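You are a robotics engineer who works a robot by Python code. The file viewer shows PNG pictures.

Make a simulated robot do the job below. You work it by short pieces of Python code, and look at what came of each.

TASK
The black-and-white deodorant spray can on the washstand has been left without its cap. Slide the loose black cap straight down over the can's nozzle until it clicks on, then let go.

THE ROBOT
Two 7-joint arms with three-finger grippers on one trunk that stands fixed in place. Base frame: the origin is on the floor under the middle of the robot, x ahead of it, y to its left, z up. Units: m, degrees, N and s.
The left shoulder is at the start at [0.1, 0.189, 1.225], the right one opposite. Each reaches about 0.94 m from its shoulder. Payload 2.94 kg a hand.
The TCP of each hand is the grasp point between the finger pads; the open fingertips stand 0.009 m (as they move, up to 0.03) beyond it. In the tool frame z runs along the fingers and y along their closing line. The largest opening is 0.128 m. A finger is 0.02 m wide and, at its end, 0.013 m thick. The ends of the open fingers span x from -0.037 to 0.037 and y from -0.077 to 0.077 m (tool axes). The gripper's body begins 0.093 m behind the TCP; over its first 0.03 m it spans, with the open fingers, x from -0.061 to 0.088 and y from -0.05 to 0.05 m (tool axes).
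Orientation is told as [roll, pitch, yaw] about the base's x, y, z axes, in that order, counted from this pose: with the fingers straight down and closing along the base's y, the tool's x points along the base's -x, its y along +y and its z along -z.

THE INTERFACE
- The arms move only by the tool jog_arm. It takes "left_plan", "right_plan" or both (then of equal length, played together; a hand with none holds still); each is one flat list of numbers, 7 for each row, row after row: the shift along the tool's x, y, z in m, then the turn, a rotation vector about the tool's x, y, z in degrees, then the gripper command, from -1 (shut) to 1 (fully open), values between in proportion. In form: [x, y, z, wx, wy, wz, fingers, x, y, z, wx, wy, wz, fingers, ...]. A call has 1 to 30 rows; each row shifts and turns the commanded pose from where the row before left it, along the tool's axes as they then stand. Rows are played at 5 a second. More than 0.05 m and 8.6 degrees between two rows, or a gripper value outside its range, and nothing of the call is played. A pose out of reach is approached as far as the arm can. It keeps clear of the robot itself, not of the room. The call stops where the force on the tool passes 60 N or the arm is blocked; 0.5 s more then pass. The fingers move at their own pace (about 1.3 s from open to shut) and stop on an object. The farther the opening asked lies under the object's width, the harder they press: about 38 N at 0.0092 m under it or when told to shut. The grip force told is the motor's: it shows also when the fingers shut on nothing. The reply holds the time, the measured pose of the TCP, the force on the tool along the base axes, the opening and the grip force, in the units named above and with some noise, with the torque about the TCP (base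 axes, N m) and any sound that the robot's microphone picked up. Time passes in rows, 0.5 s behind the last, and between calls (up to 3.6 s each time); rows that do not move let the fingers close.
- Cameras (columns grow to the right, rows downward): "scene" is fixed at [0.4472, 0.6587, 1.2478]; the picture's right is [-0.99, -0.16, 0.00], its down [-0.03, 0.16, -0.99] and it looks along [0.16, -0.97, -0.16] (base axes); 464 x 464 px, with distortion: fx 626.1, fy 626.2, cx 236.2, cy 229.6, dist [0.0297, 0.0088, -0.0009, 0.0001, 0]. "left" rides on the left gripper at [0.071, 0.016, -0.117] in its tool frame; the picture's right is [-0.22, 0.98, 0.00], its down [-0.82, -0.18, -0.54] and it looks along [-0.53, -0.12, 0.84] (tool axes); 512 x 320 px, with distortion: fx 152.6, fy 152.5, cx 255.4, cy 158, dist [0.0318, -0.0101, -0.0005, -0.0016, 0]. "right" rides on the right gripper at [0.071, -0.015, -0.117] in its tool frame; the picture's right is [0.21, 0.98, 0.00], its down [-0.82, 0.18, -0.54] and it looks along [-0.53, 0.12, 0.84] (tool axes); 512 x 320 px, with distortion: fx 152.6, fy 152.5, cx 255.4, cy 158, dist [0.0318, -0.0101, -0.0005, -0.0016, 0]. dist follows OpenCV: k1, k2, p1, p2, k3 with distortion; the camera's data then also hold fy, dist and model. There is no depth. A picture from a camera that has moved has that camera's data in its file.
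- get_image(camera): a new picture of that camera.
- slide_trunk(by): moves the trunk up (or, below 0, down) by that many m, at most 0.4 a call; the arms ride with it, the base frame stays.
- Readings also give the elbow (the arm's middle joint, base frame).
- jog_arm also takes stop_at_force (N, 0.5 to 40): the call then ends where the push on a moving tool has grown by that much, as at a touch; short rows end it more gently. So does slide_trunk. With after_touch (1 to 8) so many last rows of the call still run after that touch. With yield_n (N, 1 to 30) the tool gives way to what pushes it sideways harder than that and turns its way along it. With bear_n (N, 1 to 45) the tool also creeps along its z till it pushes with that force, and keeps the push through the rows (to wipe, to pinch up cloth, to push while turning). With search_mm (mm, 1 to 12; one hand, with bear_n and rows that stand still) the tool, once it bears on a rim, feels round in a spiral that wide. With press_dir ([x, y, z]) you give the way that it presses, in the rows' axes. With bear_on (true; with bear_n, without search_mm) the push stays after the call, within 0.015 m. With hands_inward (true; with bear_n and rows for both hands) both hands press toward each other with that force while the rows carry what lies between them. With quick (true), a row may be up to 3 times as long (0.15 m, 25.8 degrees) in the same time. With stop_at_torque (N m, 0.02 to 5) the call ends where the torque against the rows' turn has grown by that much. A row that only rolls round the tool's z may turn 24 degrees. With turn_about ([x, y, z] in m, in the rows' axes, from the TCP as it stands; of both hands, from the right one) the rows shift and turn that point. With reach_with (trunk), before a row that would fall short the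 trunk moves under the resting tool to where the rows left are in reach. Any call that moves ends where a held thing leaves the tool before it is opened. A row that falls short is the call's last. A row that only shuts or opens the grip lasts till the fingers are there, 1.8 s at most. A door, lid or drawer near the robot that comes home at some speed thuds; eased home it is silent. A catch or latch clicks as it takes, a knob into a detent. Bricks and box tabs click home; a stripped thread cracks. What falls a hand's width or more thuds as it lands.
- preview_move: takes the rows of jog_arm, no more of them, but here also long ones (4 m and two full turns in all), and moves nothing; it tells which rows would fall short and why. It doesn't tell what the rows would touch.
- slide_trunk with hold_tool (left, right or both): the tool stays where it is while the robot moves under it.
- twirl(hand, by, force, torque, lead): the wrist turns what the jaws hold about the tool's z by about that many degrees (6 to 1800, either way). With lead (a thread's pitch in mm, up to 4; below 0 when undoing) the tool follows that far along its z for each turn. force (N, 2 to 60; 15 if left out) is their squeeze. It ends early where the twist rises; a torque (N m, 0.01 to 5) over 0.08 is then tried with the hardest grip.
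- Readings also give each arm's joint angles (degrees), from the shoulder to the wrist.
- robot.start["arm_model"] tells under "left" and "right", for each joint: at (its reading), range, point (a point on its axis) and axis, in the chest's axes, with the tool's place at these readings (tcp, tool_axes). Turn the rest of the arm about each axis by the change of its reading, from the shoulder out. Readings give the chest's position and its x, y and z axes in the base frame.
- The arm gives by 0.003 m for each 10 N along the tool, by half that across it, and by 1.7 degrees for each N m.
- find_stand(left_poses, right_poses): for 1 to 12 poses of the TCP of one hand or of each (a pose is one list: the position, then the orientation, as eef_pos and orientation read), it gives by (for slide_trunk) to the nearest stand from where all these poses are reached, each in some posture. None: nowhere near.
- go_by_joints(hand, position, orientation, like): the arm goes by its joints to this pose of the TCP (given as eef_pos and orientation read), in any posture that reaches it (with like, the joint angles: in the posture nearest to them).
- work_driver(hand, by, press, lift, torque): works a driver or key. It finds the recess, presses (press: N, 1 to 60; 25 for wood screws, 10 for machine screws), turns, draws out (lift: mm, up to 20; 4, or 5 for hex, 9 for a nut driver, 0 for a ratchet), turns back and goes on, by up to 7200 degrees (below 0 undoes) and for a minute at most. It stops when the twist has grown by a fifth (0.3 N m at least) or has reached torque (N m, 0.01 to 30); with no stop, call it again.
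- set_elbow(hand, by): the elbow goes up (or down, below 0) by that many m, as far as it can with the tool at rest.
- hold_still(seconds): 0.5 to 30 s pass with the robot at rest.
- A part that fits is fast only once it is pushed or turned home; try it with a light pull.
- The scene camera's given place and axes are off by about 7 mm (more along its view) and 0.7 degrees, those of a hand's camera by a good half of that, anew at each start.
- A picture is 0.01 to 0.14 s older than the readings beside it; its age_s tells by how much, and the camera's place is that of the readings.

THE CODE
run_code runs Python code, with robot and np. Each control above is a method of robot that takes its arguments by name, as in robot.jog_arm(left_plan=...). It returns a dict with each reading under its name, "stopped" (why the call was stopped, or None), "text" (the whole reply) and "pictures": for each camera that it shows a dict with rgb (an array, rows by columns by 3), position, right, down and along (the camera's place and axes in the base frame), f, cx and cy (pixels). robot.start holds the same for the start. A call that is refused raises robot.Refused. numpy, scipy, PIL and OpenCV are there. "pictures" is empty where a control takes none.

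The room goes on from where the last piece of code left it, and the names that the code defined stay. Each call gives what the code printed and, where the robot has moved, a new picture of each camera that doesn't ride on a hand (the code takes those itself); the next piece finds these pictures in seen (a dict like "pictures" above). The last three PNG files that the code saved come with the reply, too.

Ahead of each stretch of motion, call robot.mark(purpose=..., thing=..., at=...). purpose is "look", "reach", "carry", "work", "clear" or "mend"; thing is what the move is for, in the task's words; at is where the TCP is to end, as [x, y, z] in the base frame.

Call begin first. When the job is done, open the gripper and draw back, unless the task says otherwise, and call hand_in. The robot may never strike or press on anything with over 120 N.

Request:
begin()

```text
The code runs in /workdir/runs/start0.
clock: 0.0
left_eef_pos: [0.5757, 0.1477, 1.1693]
left_orientation: [0.0, 0.0, 0.1]
left_ft_force: [-0.3, -0.4, -0.1]
left_torque: [0.04, 0.03, 0.04]
left_opening: 0.1283
left_grasp_force: 0.0
left_joint angles: [122.1, 69.9, -68.7, 97.1, -73.4, 102.6, -122.5]
left_elbow: [0.3749, 0.4077, 1.3229]
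right_eef_pos: [0.3719, -0.3171, 1.1882]
right_orientation: [0.0, -0.1, 0.0]
right_ft_force: [-0.3, 0.3, 0.6]
right_torque: [0.02, 0.05, -0.02]
right_opening: 0.1279
right_grasp_force: 0.1
right_joint angles: [37.7, 103.2, 25.5, 124.0, 120.7, -110.8, 52.1]
right_elbow: [0.1624, -0.5437, 1.2912]
trunk travel left (down, up): [-0.423, 0.125]
chest position: [0.0518, -0.0009, 1.2142]
chest axes: [[0.8906, 0.0, -0.4547], [0.0, 1.0, 0.0], [0.4547, 0.0, 0.8906]]
at 0 s; pictures: scene
```

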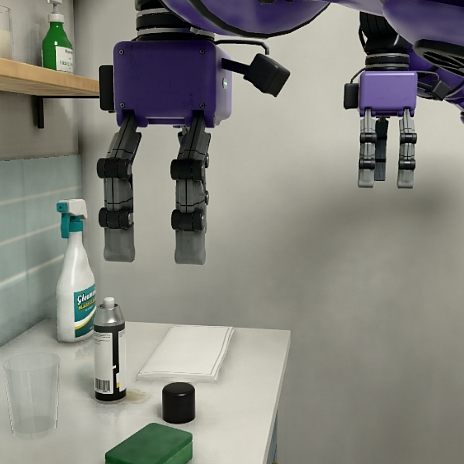

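```python
from PIL import Image
import cv2, json
print(robot.start.keys())
print(robot.start['text'])
print(robot.start['arm_model'])
def save(p,name,s=2):
    im=Image.fromarray(p['rgb'].astype(np.uint8)); im=im.resize((im.width*s,im.height*s),Image.LANCZOS); im.save(name)
P0={}
for c in ['scene','left','right']:
    r=robot.get_image(camera=c)
    p=r['pictures'][c]; P0[c]=p
    print(c,{k:v for k,v in p.items() if k!='rgb'})
    save(p,c+'0.png',2)
```

```text
dict_keys(['stopped', 'text', 'clock', 'left_eef_pos', 'left_orientation', 'left_ft_force', 'left_torque', 'left_opening', 'left_grasp_force', 'left_joint angles', 'left_elbow', 'right_eef_pos', 'right_orientation', 'right_ft_force', 'right_torque', 'right_opening', 'right_grasp_force', 'right_joint angles', 'right_elbow', 'trunk travel left (down, up)', 'chest position', 'chest axes', 'pictures', 'arm_model'])
clock: 0.0
left_eef_pos: [0.5757, 0.1477, 1.1693]
left_orientation: [0.0, 0.0, 0.1]
left_ft_force: [-0.3, -0.4, -0.1]
left_torque: [0.04, 0.03, 0.04]
left_opening: 0.1283
left_grasp_force: 0.0
left_joint angles: [122.1, 69.9, -68.7, 97.1, -73.4, 102.6, -122.5]
left_elbow: [0.3749, 0.4077, 1.3229]
right_eef_pos: [0.3719, -0.3171, 1.1882]
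right_orientation: [0.0, -0.1, 0.0]
right_ft_force: [-0.3, 0.3, 0.6]
right_torque: [0.02, 0.05, -0.02]
right_opening: 0.1279
right_grasp_force: 0.1
right_joint angles: [37.7, 103.2, 25.5, 124.0, 120.7, -110.8, 52.1]
right_elbow: [0.1624, -0.5437, 1.2912]
trunk travel left (down, up): [-0.423, 0.125]
chest position: [0.0518, -0.0009, 1.2142]
chest axes: [[0.8906, 0.0, -0.4547], [0.0, 1.0, 0.0], [0.4547, 0.0, 0.8906]]
{'left': {'at': [122.14, 69.89, -68.69, 97.06, -73.39, 102.59, -122.47], 'range': [[-66.0, 170.0], [-23.0, 147.0], [-147.0, 147.0], [2.0, 144.0], [-164.0, 164.0], [-115.0, 115.0], [-172.0, 172.0]], 'point': [[0.02, 0.1256, 0.0], [0.0383, 0.1888, 0.0316], [0.0943, 0.2614, 0.0909], [0.2386, 0.4074, 0.245], [0.2958, 0.3367, 0.3103], [0.3798, 0.1487, 0.4093], [0.4049, 0.1487, 0.3603]], 'axis': [[0.0, -0.9553, -0.2955], [-0.5319, -0.2502, 0.809], [-0.5131, -0.6647, -0.543], [0.7404, -0.0227, -0.6718], [-0.3678, 0.8229, -0.4331], [0.7508, 0.5376, 0.3838], [-0.4553, 0.0003, 0.8903]], 'slides': [False, False, False, False, False, False, False], 'tcp': [0.4882, 0.1486, 0.1974], 'tool_axes': [[-0.8903, -0.0009, -0.4553], [-0.0007, 1.0, -0.0007], [0.4553, -0.0003, -0.8903]]}, 'right': {'at': [37.72, 103.16, 25.53, 124.05, 120.66, -110.85, 52.12], 'range': [[-66.0, 170.0], [-23.0, 147.0], [-147.0, 147.0], [2.0, 144.0], [-164.0, 164.0], [-115.0, 115.0], [-172.0, 172.0]], 'point': [[0.02, -0.1256, 0.0], [0.0332, -0.1973, 0.0043], [0.0379, -0.3031, 0.0307], [0.063, -0.5428, 0.1192], [0.1095, -0.4845, 0.2027], [0.1894, -0.3161, 0.3349], [0.2144, -0.3161, 0.2859]], 'axis': [[0.0, -0.9553, 0.2955], [-0.791, -0.1808, -0.5845], [0.043, -0.9694, 0.2416], [-0.8916, 0.0719, 0.4471], [0.3494, 0.7372, 0.5783], [0.7024, -0.6146, 0.359], [0.4552, 0.0, -0.8904]], 'slides': [False, False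, False, False, False, False, False], 'tcp': [0.2977, -0.3161, 0.1229], 'tool_axes': [[-0.8904, 0.0007, -0.4552], [0.0006, 1.0, 0.0004], [0.4552, 0.0, -0.8904]]}}
scene {'position': array([0.4472, 0.6587, 1.2478]), 'right': array([-0.9871, -0.1602,  0.    ]), 'down': array([-0.0257,  0.1582, -0.9871]), 'along': array([ 0.1581, -0.9743, -0.1602]), 'f': 626.1, 'cx': 236.2, 'cy': 229.6, 'fy': 626.2, 'dist': array([ 0.0297,  0.0088, -0.0009,  0.0001,  0.    ]), 'model': 'radial', 'age_s': 0.017}
left {'position': array([0.5054, 0.1643, 1.2849]), 'right': array([ 0.2137,  0.9769, -0.001 ]), 'down': array([ 0.8216, -0.1792,  0.5413]), 'along': array([ 0.5287, -0.1165, -0.8409]), 'f': 152.6, 'cx': 255.4, 'cy': 158.0, 'fy': 152.5, 'dist': array([ 0.0318, -0.0101, -0.0005, -0.0016,  0.    ]), 'model': 'radial', 'age_s': 0.034}
right {'position': array([ 0.301 , -0.3319,  1.3069]), 'right': array([-2.134e-01,  9.770e-01,  2.000e-04]), 'down': array([0.8219, 0.1794, 0.5406]), 'along': array([ 0.5281,  0.1156, -0.8413]), 'f': 152.6, 'cx': 255.4, 'cy': 158.0, 'fy': 152.5, 'dist': array([ 0.0318, -0.0101, -0.0005, -0.0016,  0.    ]), 'model': 'radial', 'age_s': 0.022}
at 0 s; pictures: scene0.png, left0.png, right0.png
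```

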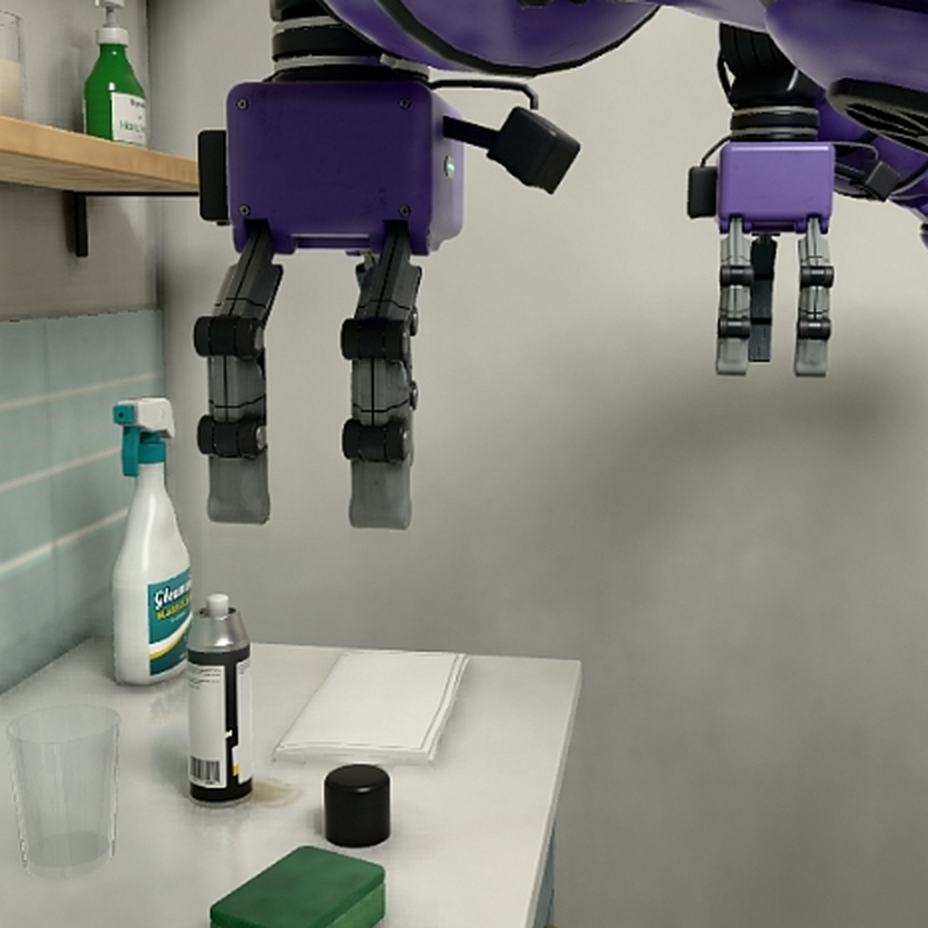

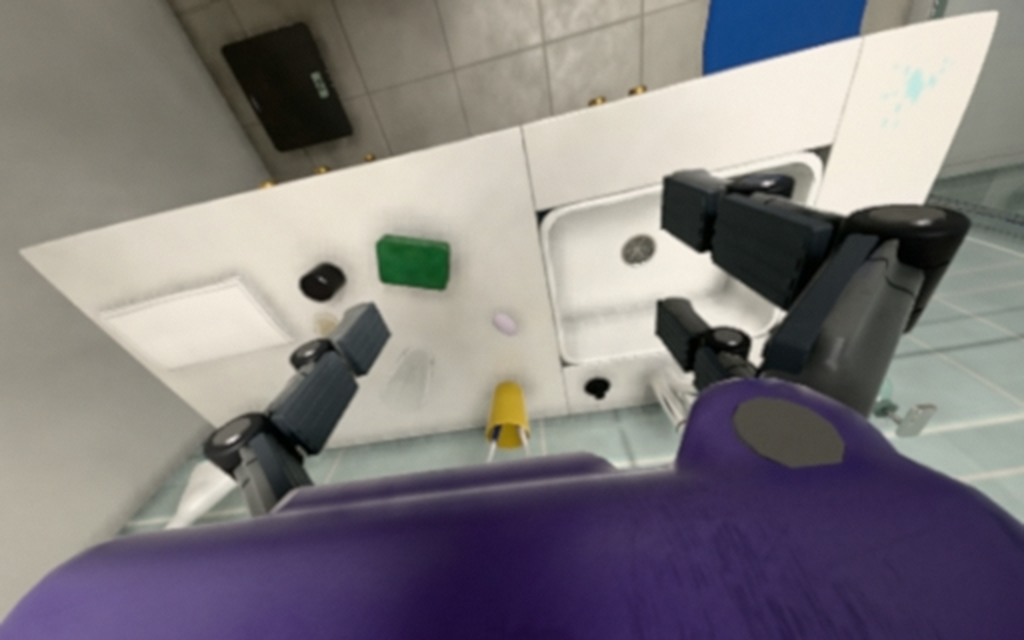

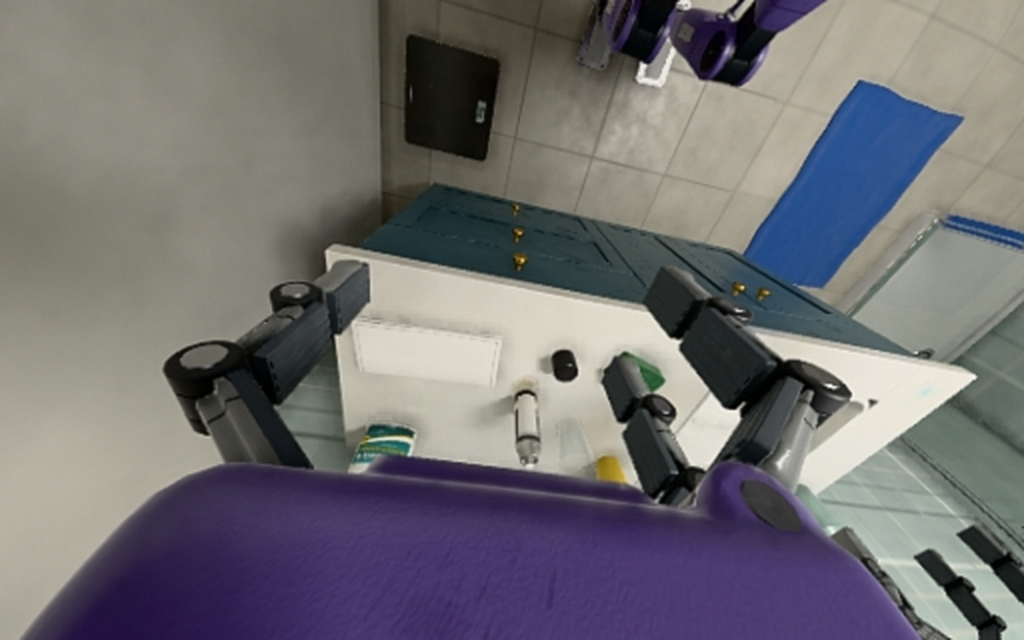

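```python
from PIL import ImageDraw
from scipy.spatial.transform import Rotation as Rot
def crop(p,box,name,s=8,grid=10,gamma=1.0):
    rgb=p['rgb'] if isinstance(p,dict) else p
    a=(255*(np.clip(rgb,0,255)/255.)**gamma).astype(np.uint8)
    x0,y0,x1,y1=box
    im=Image.fromarray(a).crop(box).resize(((x1-x0)*s,(y1-y0)*s),Image.BICUBIC)
    d=ImageDraw.Draw(im)
    for x in range((x0//grid+1)*grid,x1,grid):
        X=(x-x0+0.5)*s; d.line([(X,0),(X,8)],fill=(255,0,0)); d.text((X+2,8),str(x),fill=(255,0,0))
    for y in range((y0//grid+1)*grid,y1,grid):
        Y=(y-y0+0.5)*s; d.line([(0,Y),(8,Y)],fill=(255,0,0)); d.text((10,Y-4),str(y),fill=(255,0,0))
    if name: im.save(name)
    return im
def K(p): return np.array([[p['f'],0,p['cx']],[0,p['fy'],p['cy']],[0,0,1.]])
def Rc(p): return np.array([p['right'],p['down'],p['along']])
def ray(p,u,v):
    x=cv2.undistortPoints(np.array([[[u,v]]],float),K(p),np.array(p['dist'],float))[0,0]
    d=Rc(p).T@np.array([x[0],x[1],1]); return np.array(p['position']),d/np.linalg.norm(d)
def proj(p,X):
    X=np.atleast_2d(np.array(X,float)); c=(X-p['position'])@Rc(p).T
    return cv2.projectPoints(c,np.zeros(3),np.zeros(3),K(p),np.array(p['dist'],float))[0][:,0]
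def tri(rs):
    A=np.zeros((3,3));b=np.zeros(3)
    for o,d in rs:
        M=np.eye(3)-np.outer(d,d);A+=M;b+=M@o
    X=np.linalg.solve(A,b)
    return X,[np.linalg.norm(np.cross(X-o,d)) for o,d in rs]
def onz(p,u,v,z):
    o,d=ray(p,u,v); return o+d*(z-o[2])/d[2]
def avg(c,n=6):
    ps=[robot.get_image(camera=c)['pictures'][c] for i in range(n)]
    p=dict(ps[-1]); p['rgb']=np.mean([q['rgb'].astype(float) for q in ps],0)
    for k in ['position','right','down','along']: p[k]=np.mean([q[k] for q in ps],0)
    return p
A0={c:avg(c) for c in ['scene','left','right']}
crop(A0['scene'],(80,285,210,435),'a.png',7)
crop(A0['right'],(240,160,320,245),'b.png',11)
crop(A0['left'],(130,110,210,200),'c.png',10)
```

```text
at 0 s; pictures: a.png, b.png, c.png
```

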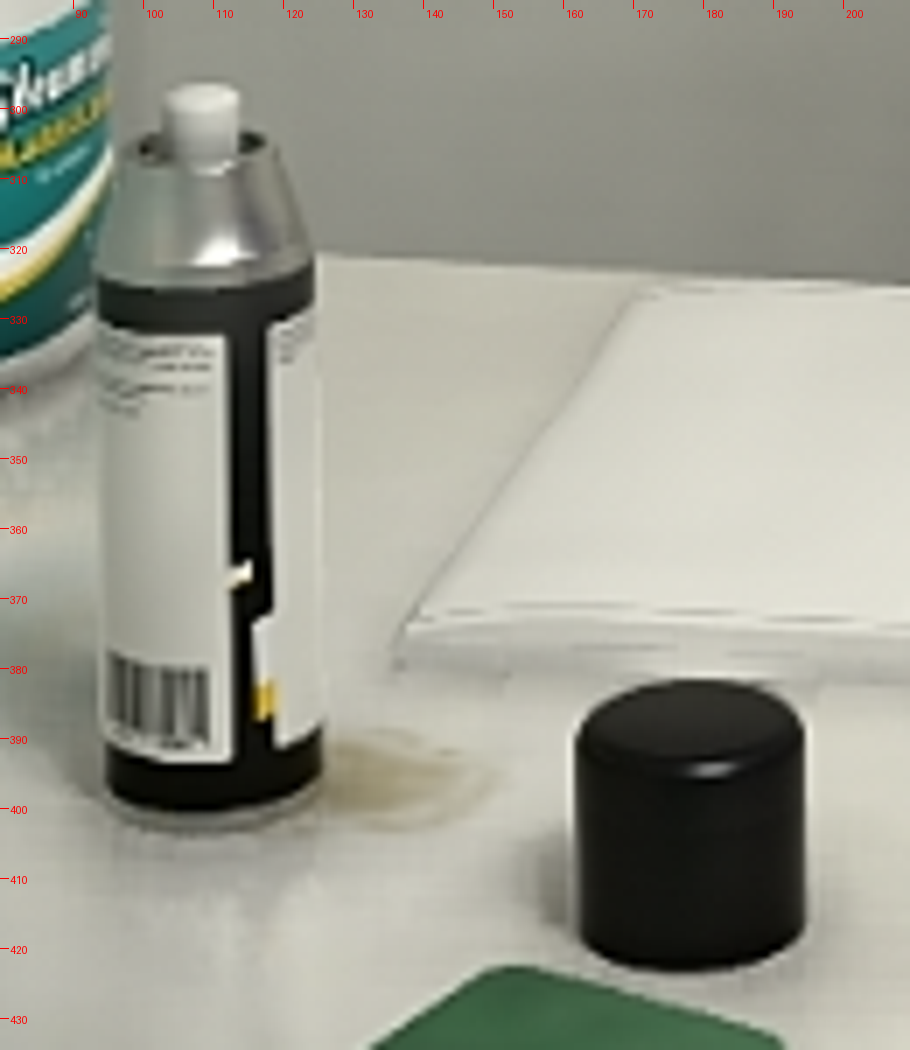

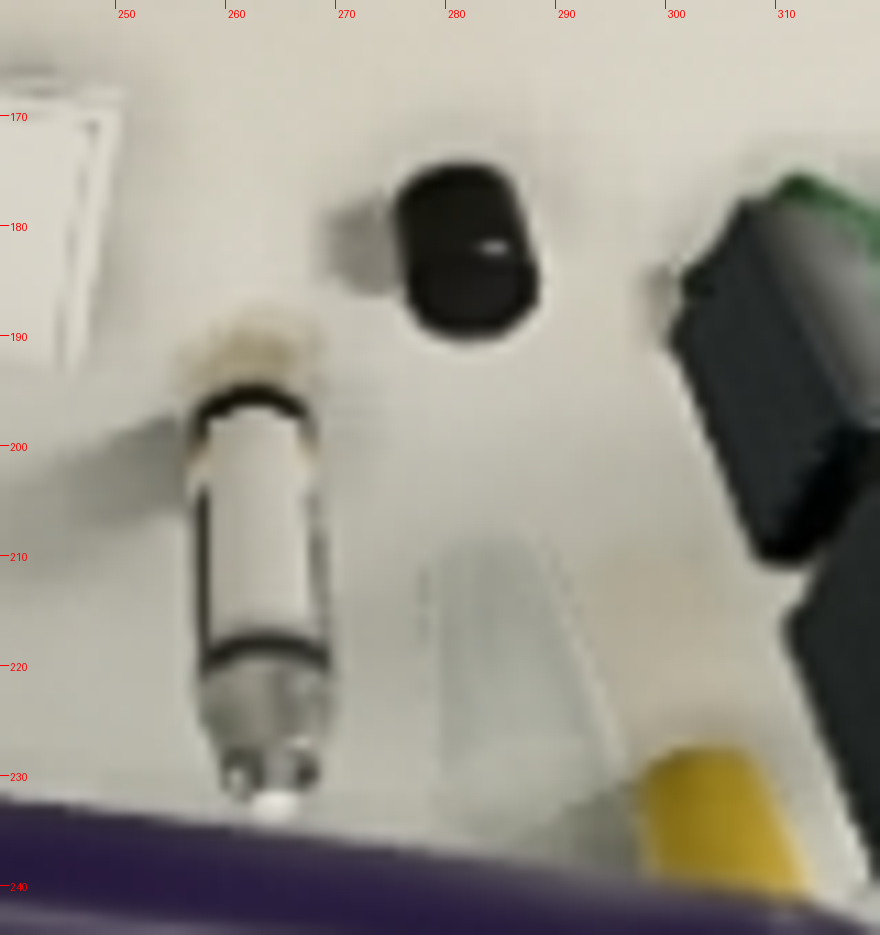

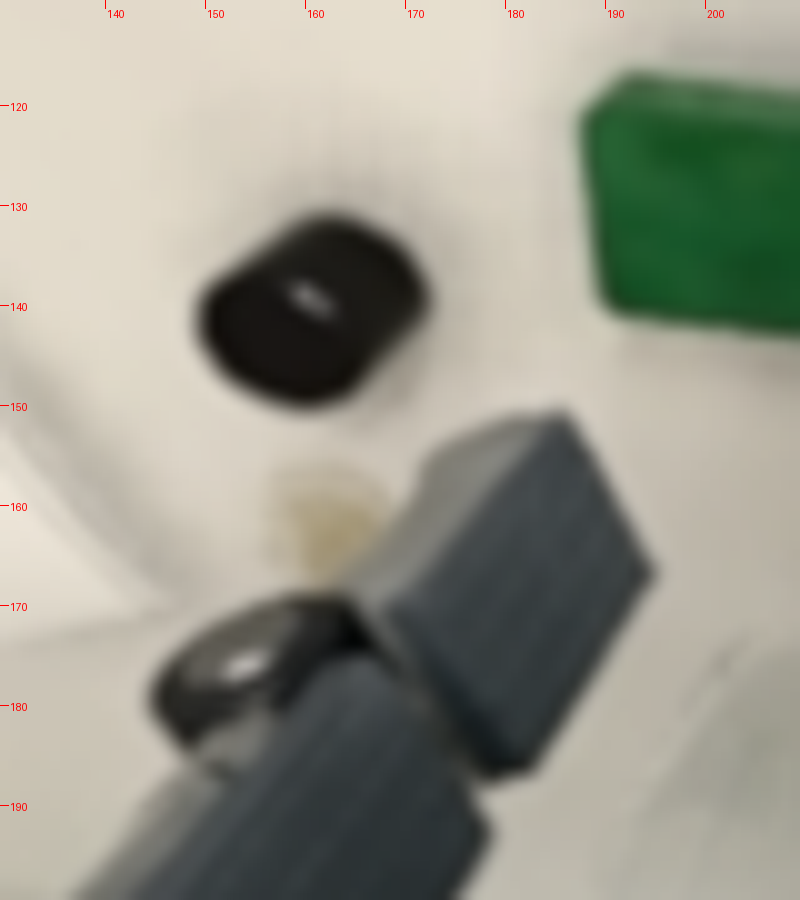

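```python
S,L,R=A0['scene'],A0['left'],A0['right']
print('cap top',tri([ray(S,178,388.7),ray(R,282.5,185.6),ray(L,157.5,143)]))
print('cap mid',tri([ray(S,178,402.5),ray(R,281.9,182.2),ray(L,160.7,140.5)]))
print('cap bottom',tri([ray(S,178.3,415.7),ray(R,281.2,179),ray(L,164,138)]))
print('nozzle top',tri([ray(S,108.3,298.5),ray(R,264.5,232.7)]))
print('can bottom',tri([ray(S,110,396.5),ray(R,262.5,198.5)]))
print('corner',tri([ray(S,290.5,330),ray(R,163.5,124),ray(L,9.5,125.5)]))
print('towel corner',tri([ray(S,216,377),ray(R,250.3,168),ray(L,119,138.5)]))
```

```text
cap top (array([ 0.65486288, -0.15247062,  0.88829699]), [np.float64(0.006950903771956024), np.float64(0.004399418745342447), np.float64(0.00999397864418417)])
cap mid (array([ 0.65530565, -0.15228533,  0.86915419]), [np.float64(0.007168618874459331), np.float64(0.004493183673216667), np.float64(0.009911545693362323)])
cap bottom (array([ 0.65565379, -0.15214495,  0.84999912]), [np.float64(0.006911026778217891), np.float64(0.004733942627207804), np.float64(0.009665055408783622)])
nozzle top (array([ 0.77825259, -0.19517475,  1.00205529]), [np.float64(0.0029480927145403278), np.float64(0.0029480927145407194)])
can bottom (array([ 0.78064828, -0.19528251,  0.84865484]), [np.float64(0.0024921323126254552), np.float64(0.0024921323126252644)])
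corner (array([ 0.52610729, -0.57358601,  0.84564345]), [np.float64(0.009933048880273496), np.float64(0.002364934163730103), np.float64(0.011510387869611673)])
towel corner (array([ 0.62637372, -0.27969541,  0.85636465]), [np.float64(0.00652481332451538), np.float64(0.0032588090699955893), np.float64(0.008579906491015645)])
at 0 s; pictures: none, as the robot has not moved
```

```python
print('wall',onz(S,0,347,0.85),onz(S,45,320,0.85))
def onx(p,u,v,x):
    o,d=ray(p,u,v); return o+d*(x-o[0])/d[0]
crop(S,(0,0,130,170),'a.png',6)
crop(S,(0,180,160,464),'b.png',4)
for h in ['left','right']:
    for yaw in [0,45,90,-45,-90]:
        r=robot.find_stand(**{h+'_poses':[[0.655,-0.152,0.875,0,0,yaw],[0.78,-0.195,1.05,0,0,yaw],[0.78,-0.195,0.98,0,0,yaw]]})
        print(h,yaw,r['text'])
```

```text
wall [ 1.05210382 -0.36285463  0.85      ] [ 1.04570954 -0.52903222  0.85      ]
left 0 by: None
left 45 by: None
left 90 by: None
left -45 by: None
left -90 by: None
right 0 by: None
right 45 by: None
right 90 by: None
right -45 by: None
right -90 by: None
at 0 s; pictures: scene, a.png, b.png
```

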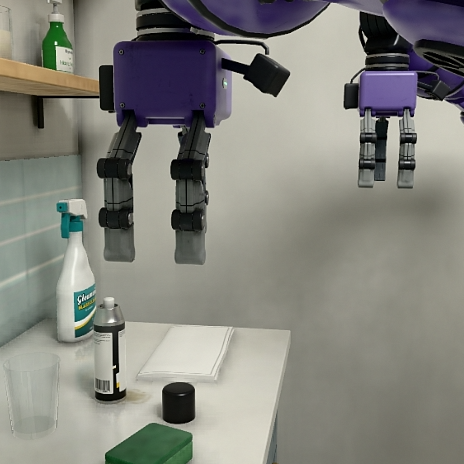

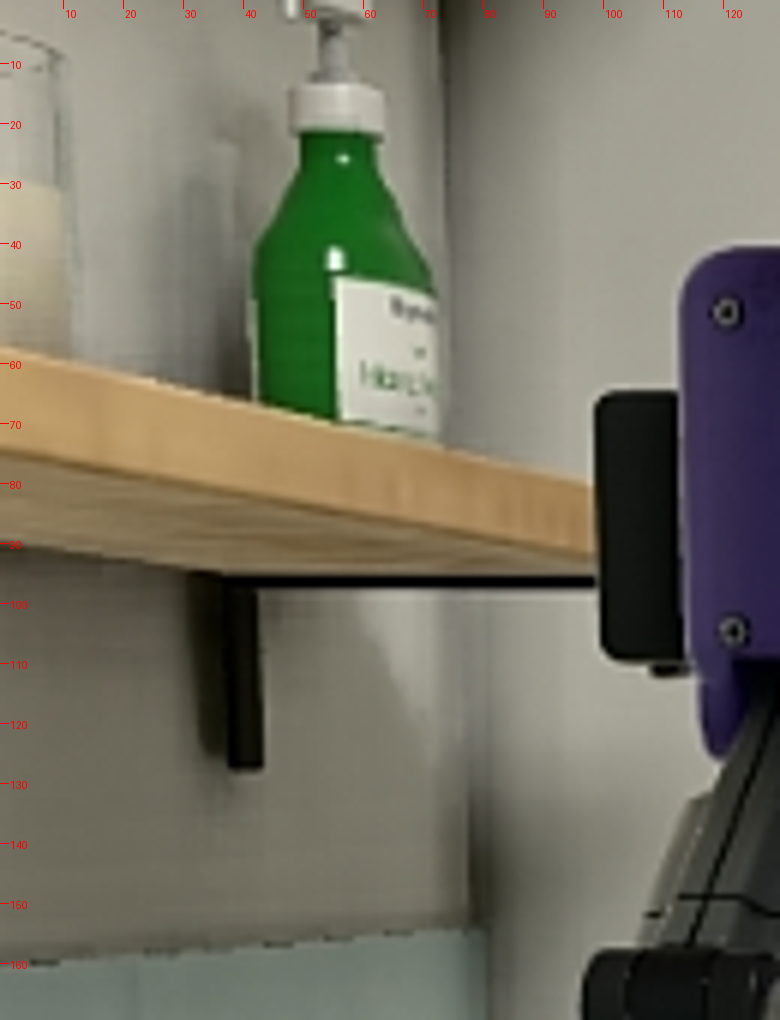

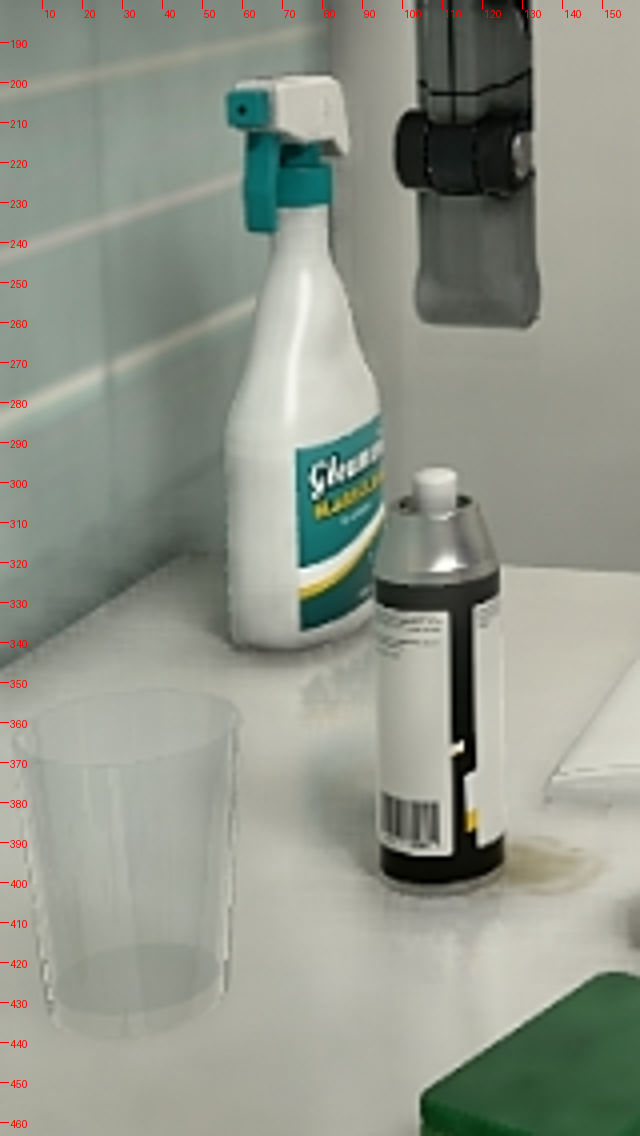

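```python
b=onx(S,37,95,1.048); print('bracket',b)
print('shelf front bottom',onz(S,0,74,b[2]),onz(S,98,92,b[2]))
print('glass',onz(S,32,428,0.85),'spray',onz(S,78,335,0.85))
for h in ['left','right']:
    for pos in [[0.655,-0.152,0.875],[0.78,-0.195,1.05],[0.78,-0.195,1.02],[0.78,-0.195,0.98],[0.76,-0.195,0.98],[0.74,-0.195,0.98]]:
        out=[]
        for ori in [[0,0,0],[0,0,90],[0,-10,0],[0,-20,0],[0,-30,0],[0,-45,0],[0,-90,0]]:
            r=robot.find_stand(**{h+'_poses':[pos+ori]})
            out.append(r['text'])
        print(h,pos,out)
```

```text
bracket [ 1.048      -0.54932705  1.31192727]
shelf front bottom [ 0.85874075 -0.07546528  1.31192727] [ 0.88411693 -0.4581688   1.31192727]
glass [ 0.8439705 -0.0776925  0.85     ] spray [ 0.93843712 -0.44840849  0.85      ]
left [0.655, -0.152, 0.875] ['by: -0.2', 'by: -0.1', 'by: -0.2', 'by: -0.2', 'by: -0.1', 'by: 0.0', 'by: -0.1']
left [0.78, -0.195, 1.05] ['by: None', 'by: None', 'by: None', 'by: None', 'by: None', 'by: -0.1', 'by: -0.2']
left [0.78, -0.195, 1.02] ['by: None', 'by: None', 'by: None', 'by: None', 'by: None', 'by: -0.1', 'by: -0.2']
left [0.78, -0.195, 0.98] ['by: None', 'by: None', 'by: None', 'by: None', 'by: -0.1', 'by: -0.1', 'by: -0.2']
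left [0.76, -0.195, 0.98] ['by: None', 'by: None', 'by: None', 'by: None', 'by: -0.1', 'by: -0.1', 'by: -0.2']
left [0.74, -0.195, 0.98] ['by: None', 'by: None', 'by: None', 'by: -0.1', 'by: -0.1', 'by: -0.1', 'by: -0.1']
right [0.655, -0.152, 0.875] ['by: -0.1', 'by: -0.1', 'by: 0.0', 'by: 0.0', 'by: 0.0', 'by: 0.0', 'by: 0.0']
right [0.78, -0.195, 1.05] ['by: None', 'by: None', 'by: None', 'by: 0.0', 'by: 0.0', 'by: 0.0', 'by: 0.0']
right [0.78, -0.195, 1.02] ['by: None', 'by: None', 'by: 0.0', 'by: 0.0', 'by: 0.0', 'by: 0.0', 'by: 0.0']
right [0.78, -0.195, 0.98] ['by: None', 'by: None', 'by: 0.0', 'by: 0.0', 'by: -0.1', 'by: 0.0', 'by: 0.0']
right [0.76, -0.195, 0.98] ['by: None', 'by: None', 'by: 0.0', 'by: 0.0', 'by: 0.0', 'by: 0.0', 'by: 0.0']
right [0.74, -0.195, 0.98] ['by: 0.0', 'by: 0.0', 'by: 0.0', 'by: -0.1', 'by: 0.0', 'by: 0.0', 'by: 0.0']
at 0 s; pictures: scene
```

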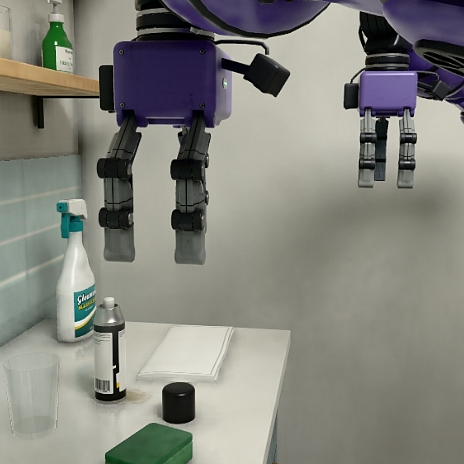

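```python
R0=np.diag([-1.,1,-1])
def ori2R(o): return Rot.from_euler('xyz',o,degrees=True).as_matrix()@R0
def R2ori(M): return Rot.from_matrix(M@R0.T).as_euler('xyz',degrees=True)
def rows_from(p,M,way):
    rows=[]
    for q,N,g in way:
        q=np.array(q,float)
        rows+=list(M.T@(q-p))+list(Rot.from_matrix(M.T@N).as_rotvec(degrees=True))+[g]
        p,M=q,N
    return [float(x) for x in rows]
st=robot.start
p0=np.array(st['right_eef_pos']);M0=ori2R(st['right_orientation'])
for z in [1.04,0.985]:
  for pitch in [0,-5,-10,-15,-20]:
    lo,hi=0.70,0.9;last=None
    for i in range(6):
        m=(lo+hi)/2
        r=robot.find_stand(right_poses=[[m,-0.195,z,0,pitch,0]])
        if 'None' in r['text']: hi=m
        else: lo=m;last=r['text']
    print(z,pitch,round(lo,3),last)
for pitch in [0,-10,-15]:
    N=ori2R([0,pitch,0])
    r=robot.preview_move(right_plan=rows_from(p0,M0,[([0.64,-0.152,0.97],N,1),([0.655,-0.152,0.88],N,1),([0.68,-0.16,1.04],N,1),([0.78,-0.195,1.04],N,1),([0.78,-0.195,0.985],N,1)]))
    print(pitch,r['text'])
```

```text
1.04 0 0.703 by: 0.1
1.04 -5 0.734 by: 0.0
1.04 -10 0.772 by: 0.0
1.04 -15 0.794 by: 0.0
1.04 -20 0.819 by: 0.0
0.985 0 0.75 by: 0.0
0.985 -5 0.769 by: 0.0
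0.985 -10 0.791 by: 0.0
0.985 -15 0.809 by: 0.0
0.985 -20 0.831 by: 0.0
0 right hand would fall short: row 1, 2, 3, 4, 5 (row 1: joint 2 at its end (1 is at the shoulder); short by 0.07 m and 0.0 degrees; no clear posture reaches the last pose from here; it does with the tool turned by [11.0, -11.0, 0.0] degrees about the base axes; with reach_with the robot looks for a place from which the rows are in reach)
-10 right hand would fall short: row 1, 2, 3, 4, 5 (row 1: joint 2 at its end (1 is at the shoulder); short by 0.043 m and 1.0 degrees; another posture of the arm reaches the last pose; with reach_with the robot looks for a place from which the rows are in reach)
-15 right hand would fall short: row 1, 2, 3, 4, 5 (row 1: joint 1, 2 at its end (1 is at the shoulder); short by 0.026 m and 1.0 degrees; another posture of the arm reaches the last pose; with reach_with the robot looks for a place from which the rows are in reach)
at 0 s; pictures: scene
```

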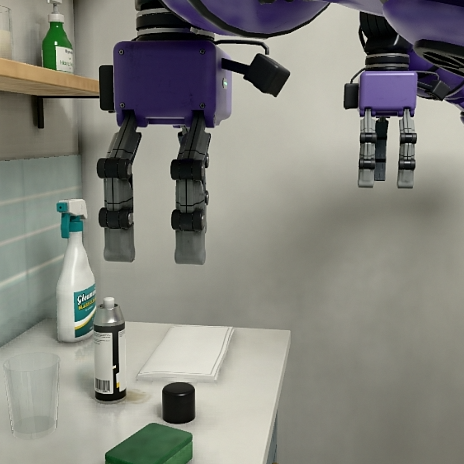

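```python
from scipy.optimize import least_squares
AM=robot.start['arm_model']
def fk(q,hand='right',st=robot.start,full=False):
    m=AM[hand]; T=np.eye(3); t=np.zeros(3); pts=[]
    for i in range(7):
        a=np.array(m['axis'][i]);a/=np.linalg.norm(a);c=np.array(m['point'][i])
        pts.append(T@c+t)
        Ri=Rot.from_rotvec(a*np.radians(q[i]-m['at'][i])).as_matrix()
        t=T@(c-Ri@c)+t;T=T@Ri
    C=np.array(st['chest axes']).T;c0=np.array(st['chest position'])
    p=c0+C@(T@np.array(m['tcp'])+t);M=C@T@np.array(m['tool_axes']).T
    if full: return p,M,[c0+C@x for x in pts]
    return p,M
q0=np.array(st['right_joint angles'])
print(fk(q0,full=True))
rg=np.array(AM['right']['range'])
def ik(p,M,q0,st=robot.start,w=1e-4):
    def f(q):
        a,B=fk(q,st=st)
        return np.r_[(a-p)*10,Rot.from_matrix(B@M.T).as_rotvec()*2,w*(q-q0)]
    s=least_squares(f,np.clip(q0,rg[:,0]+1.1,rg[:,1]-1.1),bounds=(rg[:,0]+1,rg[:,1]-1))
    return s.x,np.linalg.norm(s.fun[:6])
np.set_printoptions(precision=4,suppress=True,linewidth=160)
rng=np.random.default_rng(0)
for pos in [[0.655,-0.152,0.88],[0.78,-0.195,1.04]]:
    print(pos)
    sol=[]
    for i in range(25):
        q,e=ik(np.array(pos),ori2R([0,-15,0]),rng.uniform(rg[:,0],rg[:,1]),w=1e-5)
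        if e<0.01: sol.append(q)
    for q in sorted(sol,key=lambda q:q[2]): print(q.round(0),fk(q,full=True)[2][3])
```

```text
(array([ 0.37293086, -0.31693709,  1.18830776]), array([[-9.99969447e-01,  1.12727745e-03, -9.30694922e-05],
       [ 1.11093032e-03,  9.99999232e-01,  8.02652717e-04],
       [ 9.39611350e-05,  8.85543741e-04, -9.99969497e-01]]), [array([ 0.069612, -0.1265  ,  1.205106]), array([ 0.08331582, -0.19820136,  1.20293233]), array([ 0.09948857, -0.30398915,  1.22438035]), array([ 0.16205831, -0.54365424,  1.29193293]), array([ 0.24153206, -0.48541907,  1.34508601]), array([ 0.37302509, -0.31712821,  1.42635888]), array([ 0.37297517, -0.31708402,  1.37135202])])
[0.655, -0.152, 0.88]
[ 132.   56. -131.   97.  -88.   38. -113.] [ 0.4182 -0.3321  1.3353]
[ 120.   62. -111.   98.  -97.   51. -114.] [ 0.4094 -0.3754  1.2835]
[ 120.   62. -111.   98.  -97.   51. -114.] [ 0.4091 -0.3763  1.282 ]
[ 119.   62. -109.   98.  -98.   52. -114.] [ 0.4084 -0.3788  1.278 ]
[  83.   58.  -57.   98. -117.   81. -124.] [ 0.3766 -0.4104  1.1201]
[ 81.  57. -54.  98.  62. -83.  55.] [ 0.3743 -0.4086  1.1095]
[ 70.  48. -35.  97.  51. -94.  48.] [ 0.3582 -0.3838  1.0406]
[  66.   42.  -26.   97.   44. -100.   42.] [ 0.3493 -0.3604  1.0058]
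[  65.   39.  -23.   97. -139.  102. -140.] [ 0.3458 -0.3493  0.9931]
[  61.   22.   -5.   97.   20. -112.   23.] [ 0.3276 -0.2667  0.9365]
[  61.   15.    2.   96.   11. -114.   15.] [ 0.3221 -0.2288  0.9247]
[  61.   15.    2.   96.   11. -114.   15.] [ 0.322  -0.2288  0.9247]
[ 79. -22.  51.  97. 138. 102. 150.] [ 0.3155 -0.0033  0.9893]
[131. -22. 129.  97. 105.  62. 126.] [0.3607 0.0664 1.2197]
[138. -16. 141.  97. -81. -53. -56.] [0.3722 0.0517 1.2631]
[141. -13. 146.  97. -84. -49. -57.] [0.3779 0.0413 1.2833]
[0.78, -0.195, 1.04]
[ 133.   56. -115.   66.  114.  -61.   31.] [ 0.4171 -0.3277  1.3439]
[ 124.   58.  -97.   66.  -79.   70. -146.] [ 0.4196 -0.3477  1.3059]
[123.  58. -95.  67. 100. -70.  34.] [ 0.4199 -0.349   1.3019]
[ 120.   58.  -90.   67.  -84.   73. -145.] [ 0.4207 -0.3527  1.2898]
[119.  58. -88.  67.  95. -73.  35.] [ 0.421  -0.3534  1.2868]
[118.  58. -86.  67.  93. -75.  35.] [ 0.4214 -0.3548  1.2804]
[108.  56. -67.  66.  82. -83.  34.] [ 0.4247 -0.3579  1.2371]
[ 103.   54.  -56.   66. -106.   88. -147.] [ 0.4269 -0.3542  1.2103]
[100.  52. -49.  66.  69. -92.  32.] [ 0.4284 -0.3493  1.1929]
[  92.   42.  -25.   66. -131.  103. -155.] [ 0.4335 -0.3154  1.135 ]
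[  90.   37.  -15.   66.   39. -107.   21.] [ 0.4353 -0.2943  1.1156]
[119.  -5.  89.  67. 109.  90. 146.] [ 0.4297 -0.0335  1.203 ]
[121.  -5.  92.  66. -73. -89. -34.] [ 0.4292 -0.0316  1.2105]
[137.   0. 125.  66.  81.  70. 145.] [ 0.4226 -0.0364  1.305 ]
[145.   9. 146.  66.  60.  58. 149.] [ 0.4187 -0.0686  1.36  ]
[145.   9. 146.  66.  60.  58. 149.] [ 0.4187 -0.0686  1.36  ]
at 0 s; pictures: none, as the robot has not moved
```

```python
N=ori2R([0,-18,0])
pre=np.array([0.625,-0.152,0.975])
print(robot.find_stand(right_poses=[list(pre)+[0,-18,0],[0.65,-0.152,0.893,0,-18,0],[0.785,-0.195,1.06,0,-18,0],[0.785,-0.195,1.0,0,-18,0]])['text'])
qp,e=ik(pre,N,np.array([98,60,-70,97,72,-75,55.]));print(qp,e)
for s in np.linspace(0,1,11):
    p,M,pts=fk(q0+(qp-q0)*s,full=True);print(round(s,1),p,R2ori(M).round(0),pts[3])
for u,v in [(152,423),(192,433),(105,453)]: print('sponge',onz(S,u,v,0.88))
for u,v in [(188,121),(190,141),(224,125),(222,145)]: print('sponge L',onz(L,u,v,0.88))
```

```text
by: 0.0
[ 98.3011  69.5119 -67.9638 109.8171  73.2436 -79.2491  64.8623] 7.548327999404404e-06
0.0 [ 0.3729 -0.3169  1.1883] [ 0.  0. -0.] [ 0.1621 -0.5437  1.2919]
0.1 [ 0.4023 -0.3161  1.1663] [ 3. -1. -4.] [ 0.174  -0.5456  1.2712]
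0.2 [ 0.432  -0.311   1.1429] [ 6. -2. -6.] [ 0.1896 -0.5448  1.252 ]
0.3 [ 0.4613 -0.3013  1.1186] [ 7. -3. -8.] [ 0.2083 -0.5409  1.235 ]
0.4 [ 0.4898 -0.287   1.0942] [  9.  -4. -10.] [ 0.2296 -0.534   1.221 ]
0.5 [ 0.5168 -0.2686  1.0701] [  9.  -5. -10.] [ 0.2528 -0.5242  1.2103]
0.6 [ 0.5422 -0.2468  1.0471] [  9.  -7. -10.] [ 0.2772 -0.5115  1.2034]
0.7 [ 0.5655 -0.2228  1.0256] [ 8. -9. -9.] [ 0.3019 -0.496   1.2007]
0.8 [ 0.5868 -0.1981  1.0061] [  6. -12.  -7.] [ 0.3263 -0.4782  1.2022]
0.9 [ 0.6065 -0.174   0.9891] [  3. -15.  -4.] [ 0.3495 -0.4583  1.208 ]
1.0 [ 0.625 -0.152  0.975] [ -0. -18.   0.] [ 0.3709 -0.4366  1.2179]
sponge [ 0.671  -0.0575  0.88  ]
sponge [ 0.6152 -0.0399  0.88  ]
sponge [0.7027 0.0218 0.88  ]
sponge L [ 0.6046 -0.0446  0.88  ]
sponge L [ 0.6614 -0.066   0.88  ]
sponge L [0.6356 0.0467 0.88  ]
sponge L [0.6936 0.0207 0.88  ]
at 0 s; pictures: scene
```

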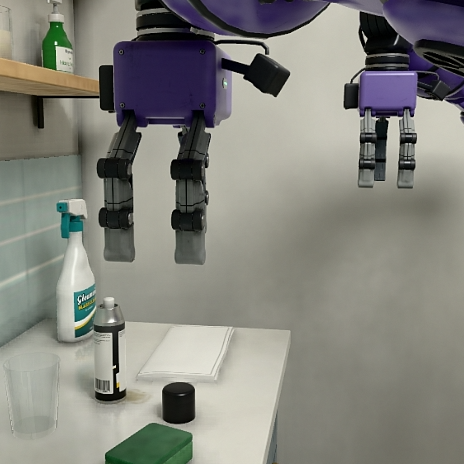

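```python
robot.mark(purpose='reach',thing='black cap',at=[float(x) for x in pre])
r=robot.go_by_joints(hand='right',position=[float(x) for x in pre],orientation=[0,-18,0],like=[float(x) for x in qp])
print(r['text'])
st1=r
A1={c:avg(c) for c in ['scene','left','right']}
save(A1['right'],'a.png',2);save(A1['left'],'b.png',2)
```

```text
Traceback (most recent call last):
  File "code9", line 3, in <module>
    r=robot.go_by_joints(hand='right',position=[float(x) for x in pre],orientation=[0,-18,0],like=[float(x) for x in qp])
Refused: it found no way there; nothing moved
at 0 s; pictures: scene
```

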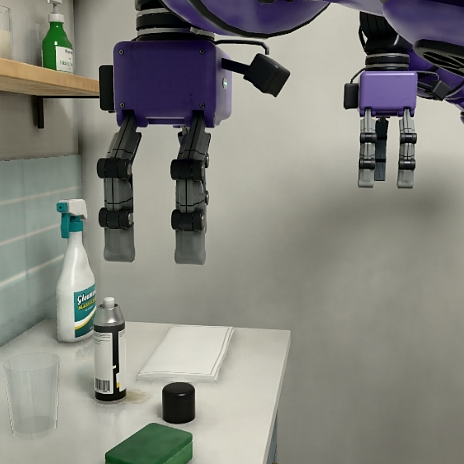

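```python
def orth(M):
    return Rot.from_matrix(M).as_matrix()
way=[]
for s in np.linspace(0,1,13)[1:]:
    p,M=fk(q0+(qp-q0)*s);way.append((p,orth(M),1))
rest=[([0.65,-0.152,0.893],N,1),([0.66,-0.155,0.98],N,1),([0.71,-0.175,1.055],N,1),([0.78,-0.195,1.06],N,1),([0.78,-0.195,1.0],N,1)]
r=robot.preview_move(right_plan=rows_from(p0,M0,way+rest));print(r)
def lin(p,M,q,N,n,g0=1,g1=1,ease=False):
    rv=Rot.from_matrix(N@M.T).as_rotvec();out=[]
    for s in np.linspace(0,1,n+1)[1:]:
        t=s*s*(3-2*s) if ease else s
        out.append((np.array(p)+(np.array(q)-p)*t,Rot.from_rotvec(rv*t).as_matrix()@M,g0+(g1-g0)*s))
    return out
r=robot.preview_move(right_plan=rows_from(p0,M0,lin(p0,M0,pre,N,12)+rest));print(r['text'])
```

```text
{'stopped': None, 'text': "right hand would fall short: row 16 (row 16: the arm would meet the robot's body; short by 0.038 m and 0.0 degrees; another posture of the arm reaches the last pose; with reach_with the robot looks for a place from which the rows are in reach)", 'right hand would fall short': "row 16 (row 16: the arm would meet the robot's body; short by 0.038 m and 0.0 degrees; another posture of the arm reaches the last pose; with reach_with the robot looks for a place from which the rows are in reach)", 'pictures': {}}
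right hand would fall short: row 12, 13, 14, 15, 16, 17 (row 12: joint 1, 2 at its end (1 is at the shoulder); short by 0.006 m and 0.0 degrees; another posture of the arm reaches the last pose; with reach_with the robot looks for a place from which the rows are in reach)
at 0 s; pictures: scene
```

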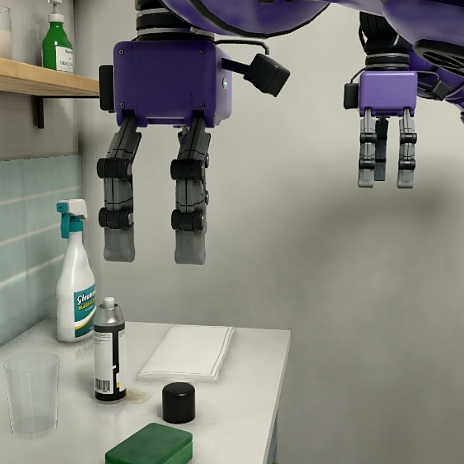

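```python
def test(ori,xc=0.78,zhi=1.055,verbose=True):
    N=ori2R(ori)
    off=-N[:,2]*0.016
    g=np.array([0.655,-0.152,0.877])+off
    pre=g-N[:,2]*0.085
    qp,e=ik(pre,N,np.array([98,60,-70,97,72,-75,55.]))
    way=[]
    for s in np.linspace(0,1,13)[1:]:
        p,M=fk(q0+(qp-q0)*s);way.append((p,orth(M),1))
    o=off*[1,1,0]
    rest=[(g,N,1),([0.66,-0.155,0.98],N,1),([0.70,-0.175,zhi-0.01],N,1),(np.array([0.74,-0.185,zhi])+o,N,1),(np.array([xc,-0.195,zhi])+o,N,1),(np.array([xc,-0.195,zhi-0.025])+o,N,1),(np.array([xc,-0.195,zhi-0.055])+o,N,1)]
    r=robot.preview_move(right_plan=rows_from(p0,M0,way+rest))
    print(ori,xc,zhi,r['text'][:170])
    return way
for ori in [[0,-18,0],[0,-22,0],[0,-25,0],[0,-30,0],[8,-18,0],[-8,-18,0],[0,-20,20],[0,-20,-20]]:
    test(ori)
```

```text
[0, -18, 0] 0.78 1.055 right hand would fall short: row 17 (row 17: the arm would meet the robot's body; short by 0.042 m and 0.0 degrees; another posture of the arm reaches the last pose; with
[0, -22, 0] 0.78 1.055 every row is in reach
[0, -25, 0] 0.78 1.055 every row is in reach
[0, -30, 0] 0.78 1.055 every row is in reach
[8, -18, 0] 0.78 1.055 right hand would fall short: row 17 (row 17: the arm would meet the robot's body; short by 0.021 m and 0.0 degrees; another posture of the arm reaches the last pose; with
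[-8, -18, 0] 0.78 1.055 right hand would fall short: row 11, 12, 13, 14, 15, 16, 17, 18, 19 (row 11: joint 2 at its end (1 is at the shoulder); short by 0.012 m and 2.0 degrees; another posture 
[0, -20, 20] 0.78 1.055 right hand would fall short: row 17 (row 17: the arm would meet the robot's body; short by 0.021 m and 0.0 degrees; another posture of the arm reaches the last pose; with
[0, -20, -20] 0.78 1.055 right hand would fall short: row 11, 12, 13, 14, 15, 16, 17, 18, 19 (row 11: joint 2 at its end (1 is at the shoulder); short by 0.004 m and 1.0 degrees; another posture
at 0 s; pictures: scene
```

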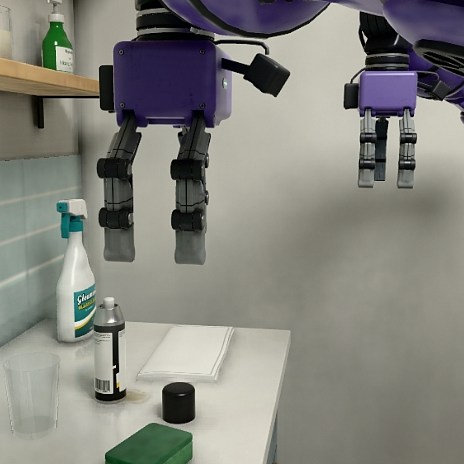

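```python
for ori in [[0,-18,0],[0,-20,0],[0,-22,0],[0,-24,0]]:
    for xc,zhi in [(0.78,1.045),(0.79,1.055),(0.80,1.055),(0.79,1.065)]:
        test(ori,xc,zhi)
```

```text
[0, -18, 0] 0.78 1.045 right hand would fall short: row 17 (row 17: the arm would meet the robot's body; short by 0.03 m and 0.0 degrees; another posture of the arm reaches the last pose; with 
[0, -18, 0] 0.79 1.055 right hand would fall short: row 17 (row 17: the arm would meet the robot's body; short by 0.043 m and 0.0 degrees; another posture of the arm reaches the last pose; with
[0, -18, 0] 0.8 1.055 right hand would fall short: row 17 (row 17: the arm would meet the robot's body; short by 0.062 m and 0.0 degrees; another posture of the arm reaches the last pose; with
[0, -18, 0] 0.79 1.065 right hand would fall short: row 16, 17 (row 16: the arm would meet the robot's body; short by 0.018 m and 0.0 degrees; another posture of the arm reaches the last pose; 
[0, -20, 0] 0.78 1.045 right hand would fall short: row 17 (row 17: the arm would meet the robot's body; short by 0.009 m and 0.0 degrees; another posture of the arm reaches the last pose; with
[0, -20, 0] 0.79 1.055 right hand would fall short: row 17 (row 17: the arm would meet the robot's body; short by 0.016 m and 0.0 degrees; another posture of the arm reaches the last pose; with
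[0, -20, 0] 0.8 1.055 right hand would fall short: row 17 (row 17: the arm would meet the robot's body; short by 0.04 m and 0.0 degrees; another posture of the arm reaches the last pose; with 
[0, -20, 0] 0.79 1.065 right hand would fall short: row 17 (row 17: the arm would meet the robot's body; short by 0.026 m and 0.0 degrees; another posture of the arm reaches the last pose; with
[0, -22, 0] 0.78 1.045 right hand would fall short: row 17 (row 17: the arm would meet the robot's body; short by 0.011 m and 0.0 degrees; another posture of the arm reaches the last pose; with
[0, -22, 0] 0.79 1.055 right hand would fall short: row 17 (row 17: the arm would meet the robot's body; short by 0.009 m and 0.0 degrees; another posture of the arm reaches the last pose; with
[0, -22, 0] 0.8 1.055 right hand would fall short: row 17 (row 17: the arm would meet the robot's body; short by 0.02 m and 0.0 degrees; another posture of the arm reaches the last pose; with 
[0, -22, 0] 0.79 1.065 right hand would fall short: row 17 (row 17: the arm would meet the robot's body; short by 0.026 m and 0.0 degrees; another posture of the arm reaches the last pose; with
[0, -24, 0] 0.78 1.045 every row is in reach
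[0, -24, 0] 0.79 1.055 every row is in reach
[0, -24, 0] 0.8 1.055 right hand would fall short: row 17 (row 17: the arm would meet the robot's body; short by 0.02 m and 0.0 degrees; another posture of the arm reaches the last pose; with 
[0, -24, 0] 0.79 1.065 every row is in reach
at 0 s; pictures: scene
```

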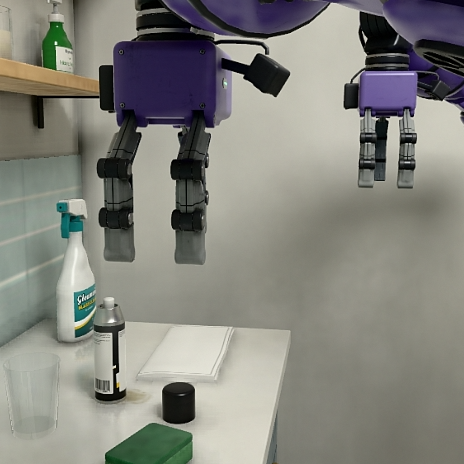

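```python
N=ori2R([0,-18,0])
qp,e=ik(pre,N,np.array([98,60,-70,97,72,-75,55.]))
way=[]
for s in np.linspace(0,1,13)[1:]:
    p,M=fk(q0+(qp-q0)*s);way.append((p,orth(M),1))
for roll in [0,45,-45,90,-90,170,-170]:
    N2=N@Rot.from_euler('z',roll,degrees=True).as_matrix()
    rest=[([0.65,-0.152,0.893],N,1),([0.66,-0.155,0.98],N2,1)]+[([x,-0.195,1.055],N2,1) for x in [0.70,0.72,0.74,0.75,0.76,0.77,0.78]]
    r=robot.preview_move(right_plan=rows_from(p0,M0,way+rest));print(roll,r['text'])
for pos in [[0.72,-0.195,1.055],[0.74,-0.195,1.055],[0.775,-0.195,1.055],[0.775,-0.195,1.0],[0.80,-0.195,1.055]]:
    for q3 in [-40,-70,-100]:
        q,e=ik(np.array(pos),N,np.array([108,56,q3,66,82,-83,34.]));print(pos,q.round(0),fk(q,full=True)[2][3])
```

```text
0 right hand would fall short: row 18 (row 18: the arm would meet the robot's body; short by 0.01 m and 0.0 degrees; another posture of the arm reaches the last pose; with reach_with the robot looks for a place from which the rows are in reach)
45 right hand would fall short: row 19 (row 19: the arm would meet the robot's body; short by 0.007 m and 0.0 degrees; another posture of the arm reaches the last pose; with reach_with the robot looks for a place from which the rows are in reach)
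-45 right hand would fall short: row 19 (row 19: the arm would meet the robot's body; short by 0.01 m and 0.0 degrees; another posture of the arm reaches the last pose; with reach_with the robot looks for a place from which the rows are in reach)
90 right hand would fall short: row 21 (row 21: the arm would meet the robot's body; short by 0.01 m and 0.0 degrees; another posture of the arm reaches the last pose; with reach_with the robot looks for a place from which the rows are in reach)
-90 right hand would fall short: row 19 (row 19: the arm would meet the robot's body; short by 0.01 m and 0.0 degrees; another posture of the arm reaches the last pose; with reach_with the robot looks for a place from which the rows are in reach)
170 right hand would fall short: row 14, 15, 16, 17, 18, 19, 20, 21 (row 14: joint 6, 7 at its end (1 is at the shoulder); short by 0.016 m and 31.0 degrees; another posture of the arm reaches the last pose; with reach_with the robot looks for a place from which the rows are in reach)
-170 right hand would fall short: row 19 (row 19: the arm would meet the robot's body; short by 0.011 m and 0.0 degrees; the last pose is in reach with the trunk moved by 0.05 m; with reach_with the robot looks for a place from which the rows are in reach)
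[0.72, -0.195, 1.055] [ 97.  62. -51.  87.  73. -91.  44.] [ 0.3951 -0.4063  1.2037]
[0.72, -0.195, 1.055] [107.  67. -67.  87.  82. -82.  46.] [ 0.3897 -0.4118  1.2509]
[0.72, -0.195, 1.055] [118.  69. -85.  88.  89. -73.  47.] [ 0.3847 -0.4074  1.2971]
[0.74, -0.195, 1.055] [ 99.  60. -51.  82.  73. -90.  41.] [ 0.4043 -0.393   1.2044]
[0.74, -0.195, 1.055] [108.  64. -67.  82.  81. -82.  43.] [ 0.3994 -0.3987  1.2492]
[0.74, -0.195, 1.055] [118.  66. -85.  82.  90. -73.  44.] [ 0.3947 -0.3947  1.2938]
[0.775, -0.195, 1.055] [102.  56. -53.  71.  72. -89.  36.] [ 0.4204 -0.3664  1.2072]
[0.775, -0.195, 1.055] [109.  59. -68.  72.  81. -81.  37.] [ 0.4164 -0.3722  1.2469]
[0.775, -0.195, 1.055] [118.  61. -85.  72.  91. -74.  38.] [ 0.4124 -0.369   1.2872]
[0.775, -0.195, 1.0] [ 97.  55. -54.  72.  70. -84.  37.] [ 0.4165 -0.3699  1.1807]
[0.775, -0.195, 1.0] [105.  59. -69.  73.  79. -77.  39.] [ 0.416  -0.3748  1.2219]
[0.775, -0.195, 1.0] [114.  60. -86.  73.  89. -69.  40.] [ 0.4156 -0.3705  1.2631]
[0.8, -0.195, 1.055] [104.  52. -53.  63.  71. -88.  31.] [ 0.4319 -0.3438  1.211 ]
[0.8, -0.195, 1.055] [111.  55. -69.  63.  81. -81.  33.] [ 0.4285 -0.3493  1.246 ]
[0.8, -0.195, 1.055] [118.  57. -84.  63.  92. -74.  33.] [ 0.4251 -0.3469  1.2818]
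at 0 s; pictures: scene
```

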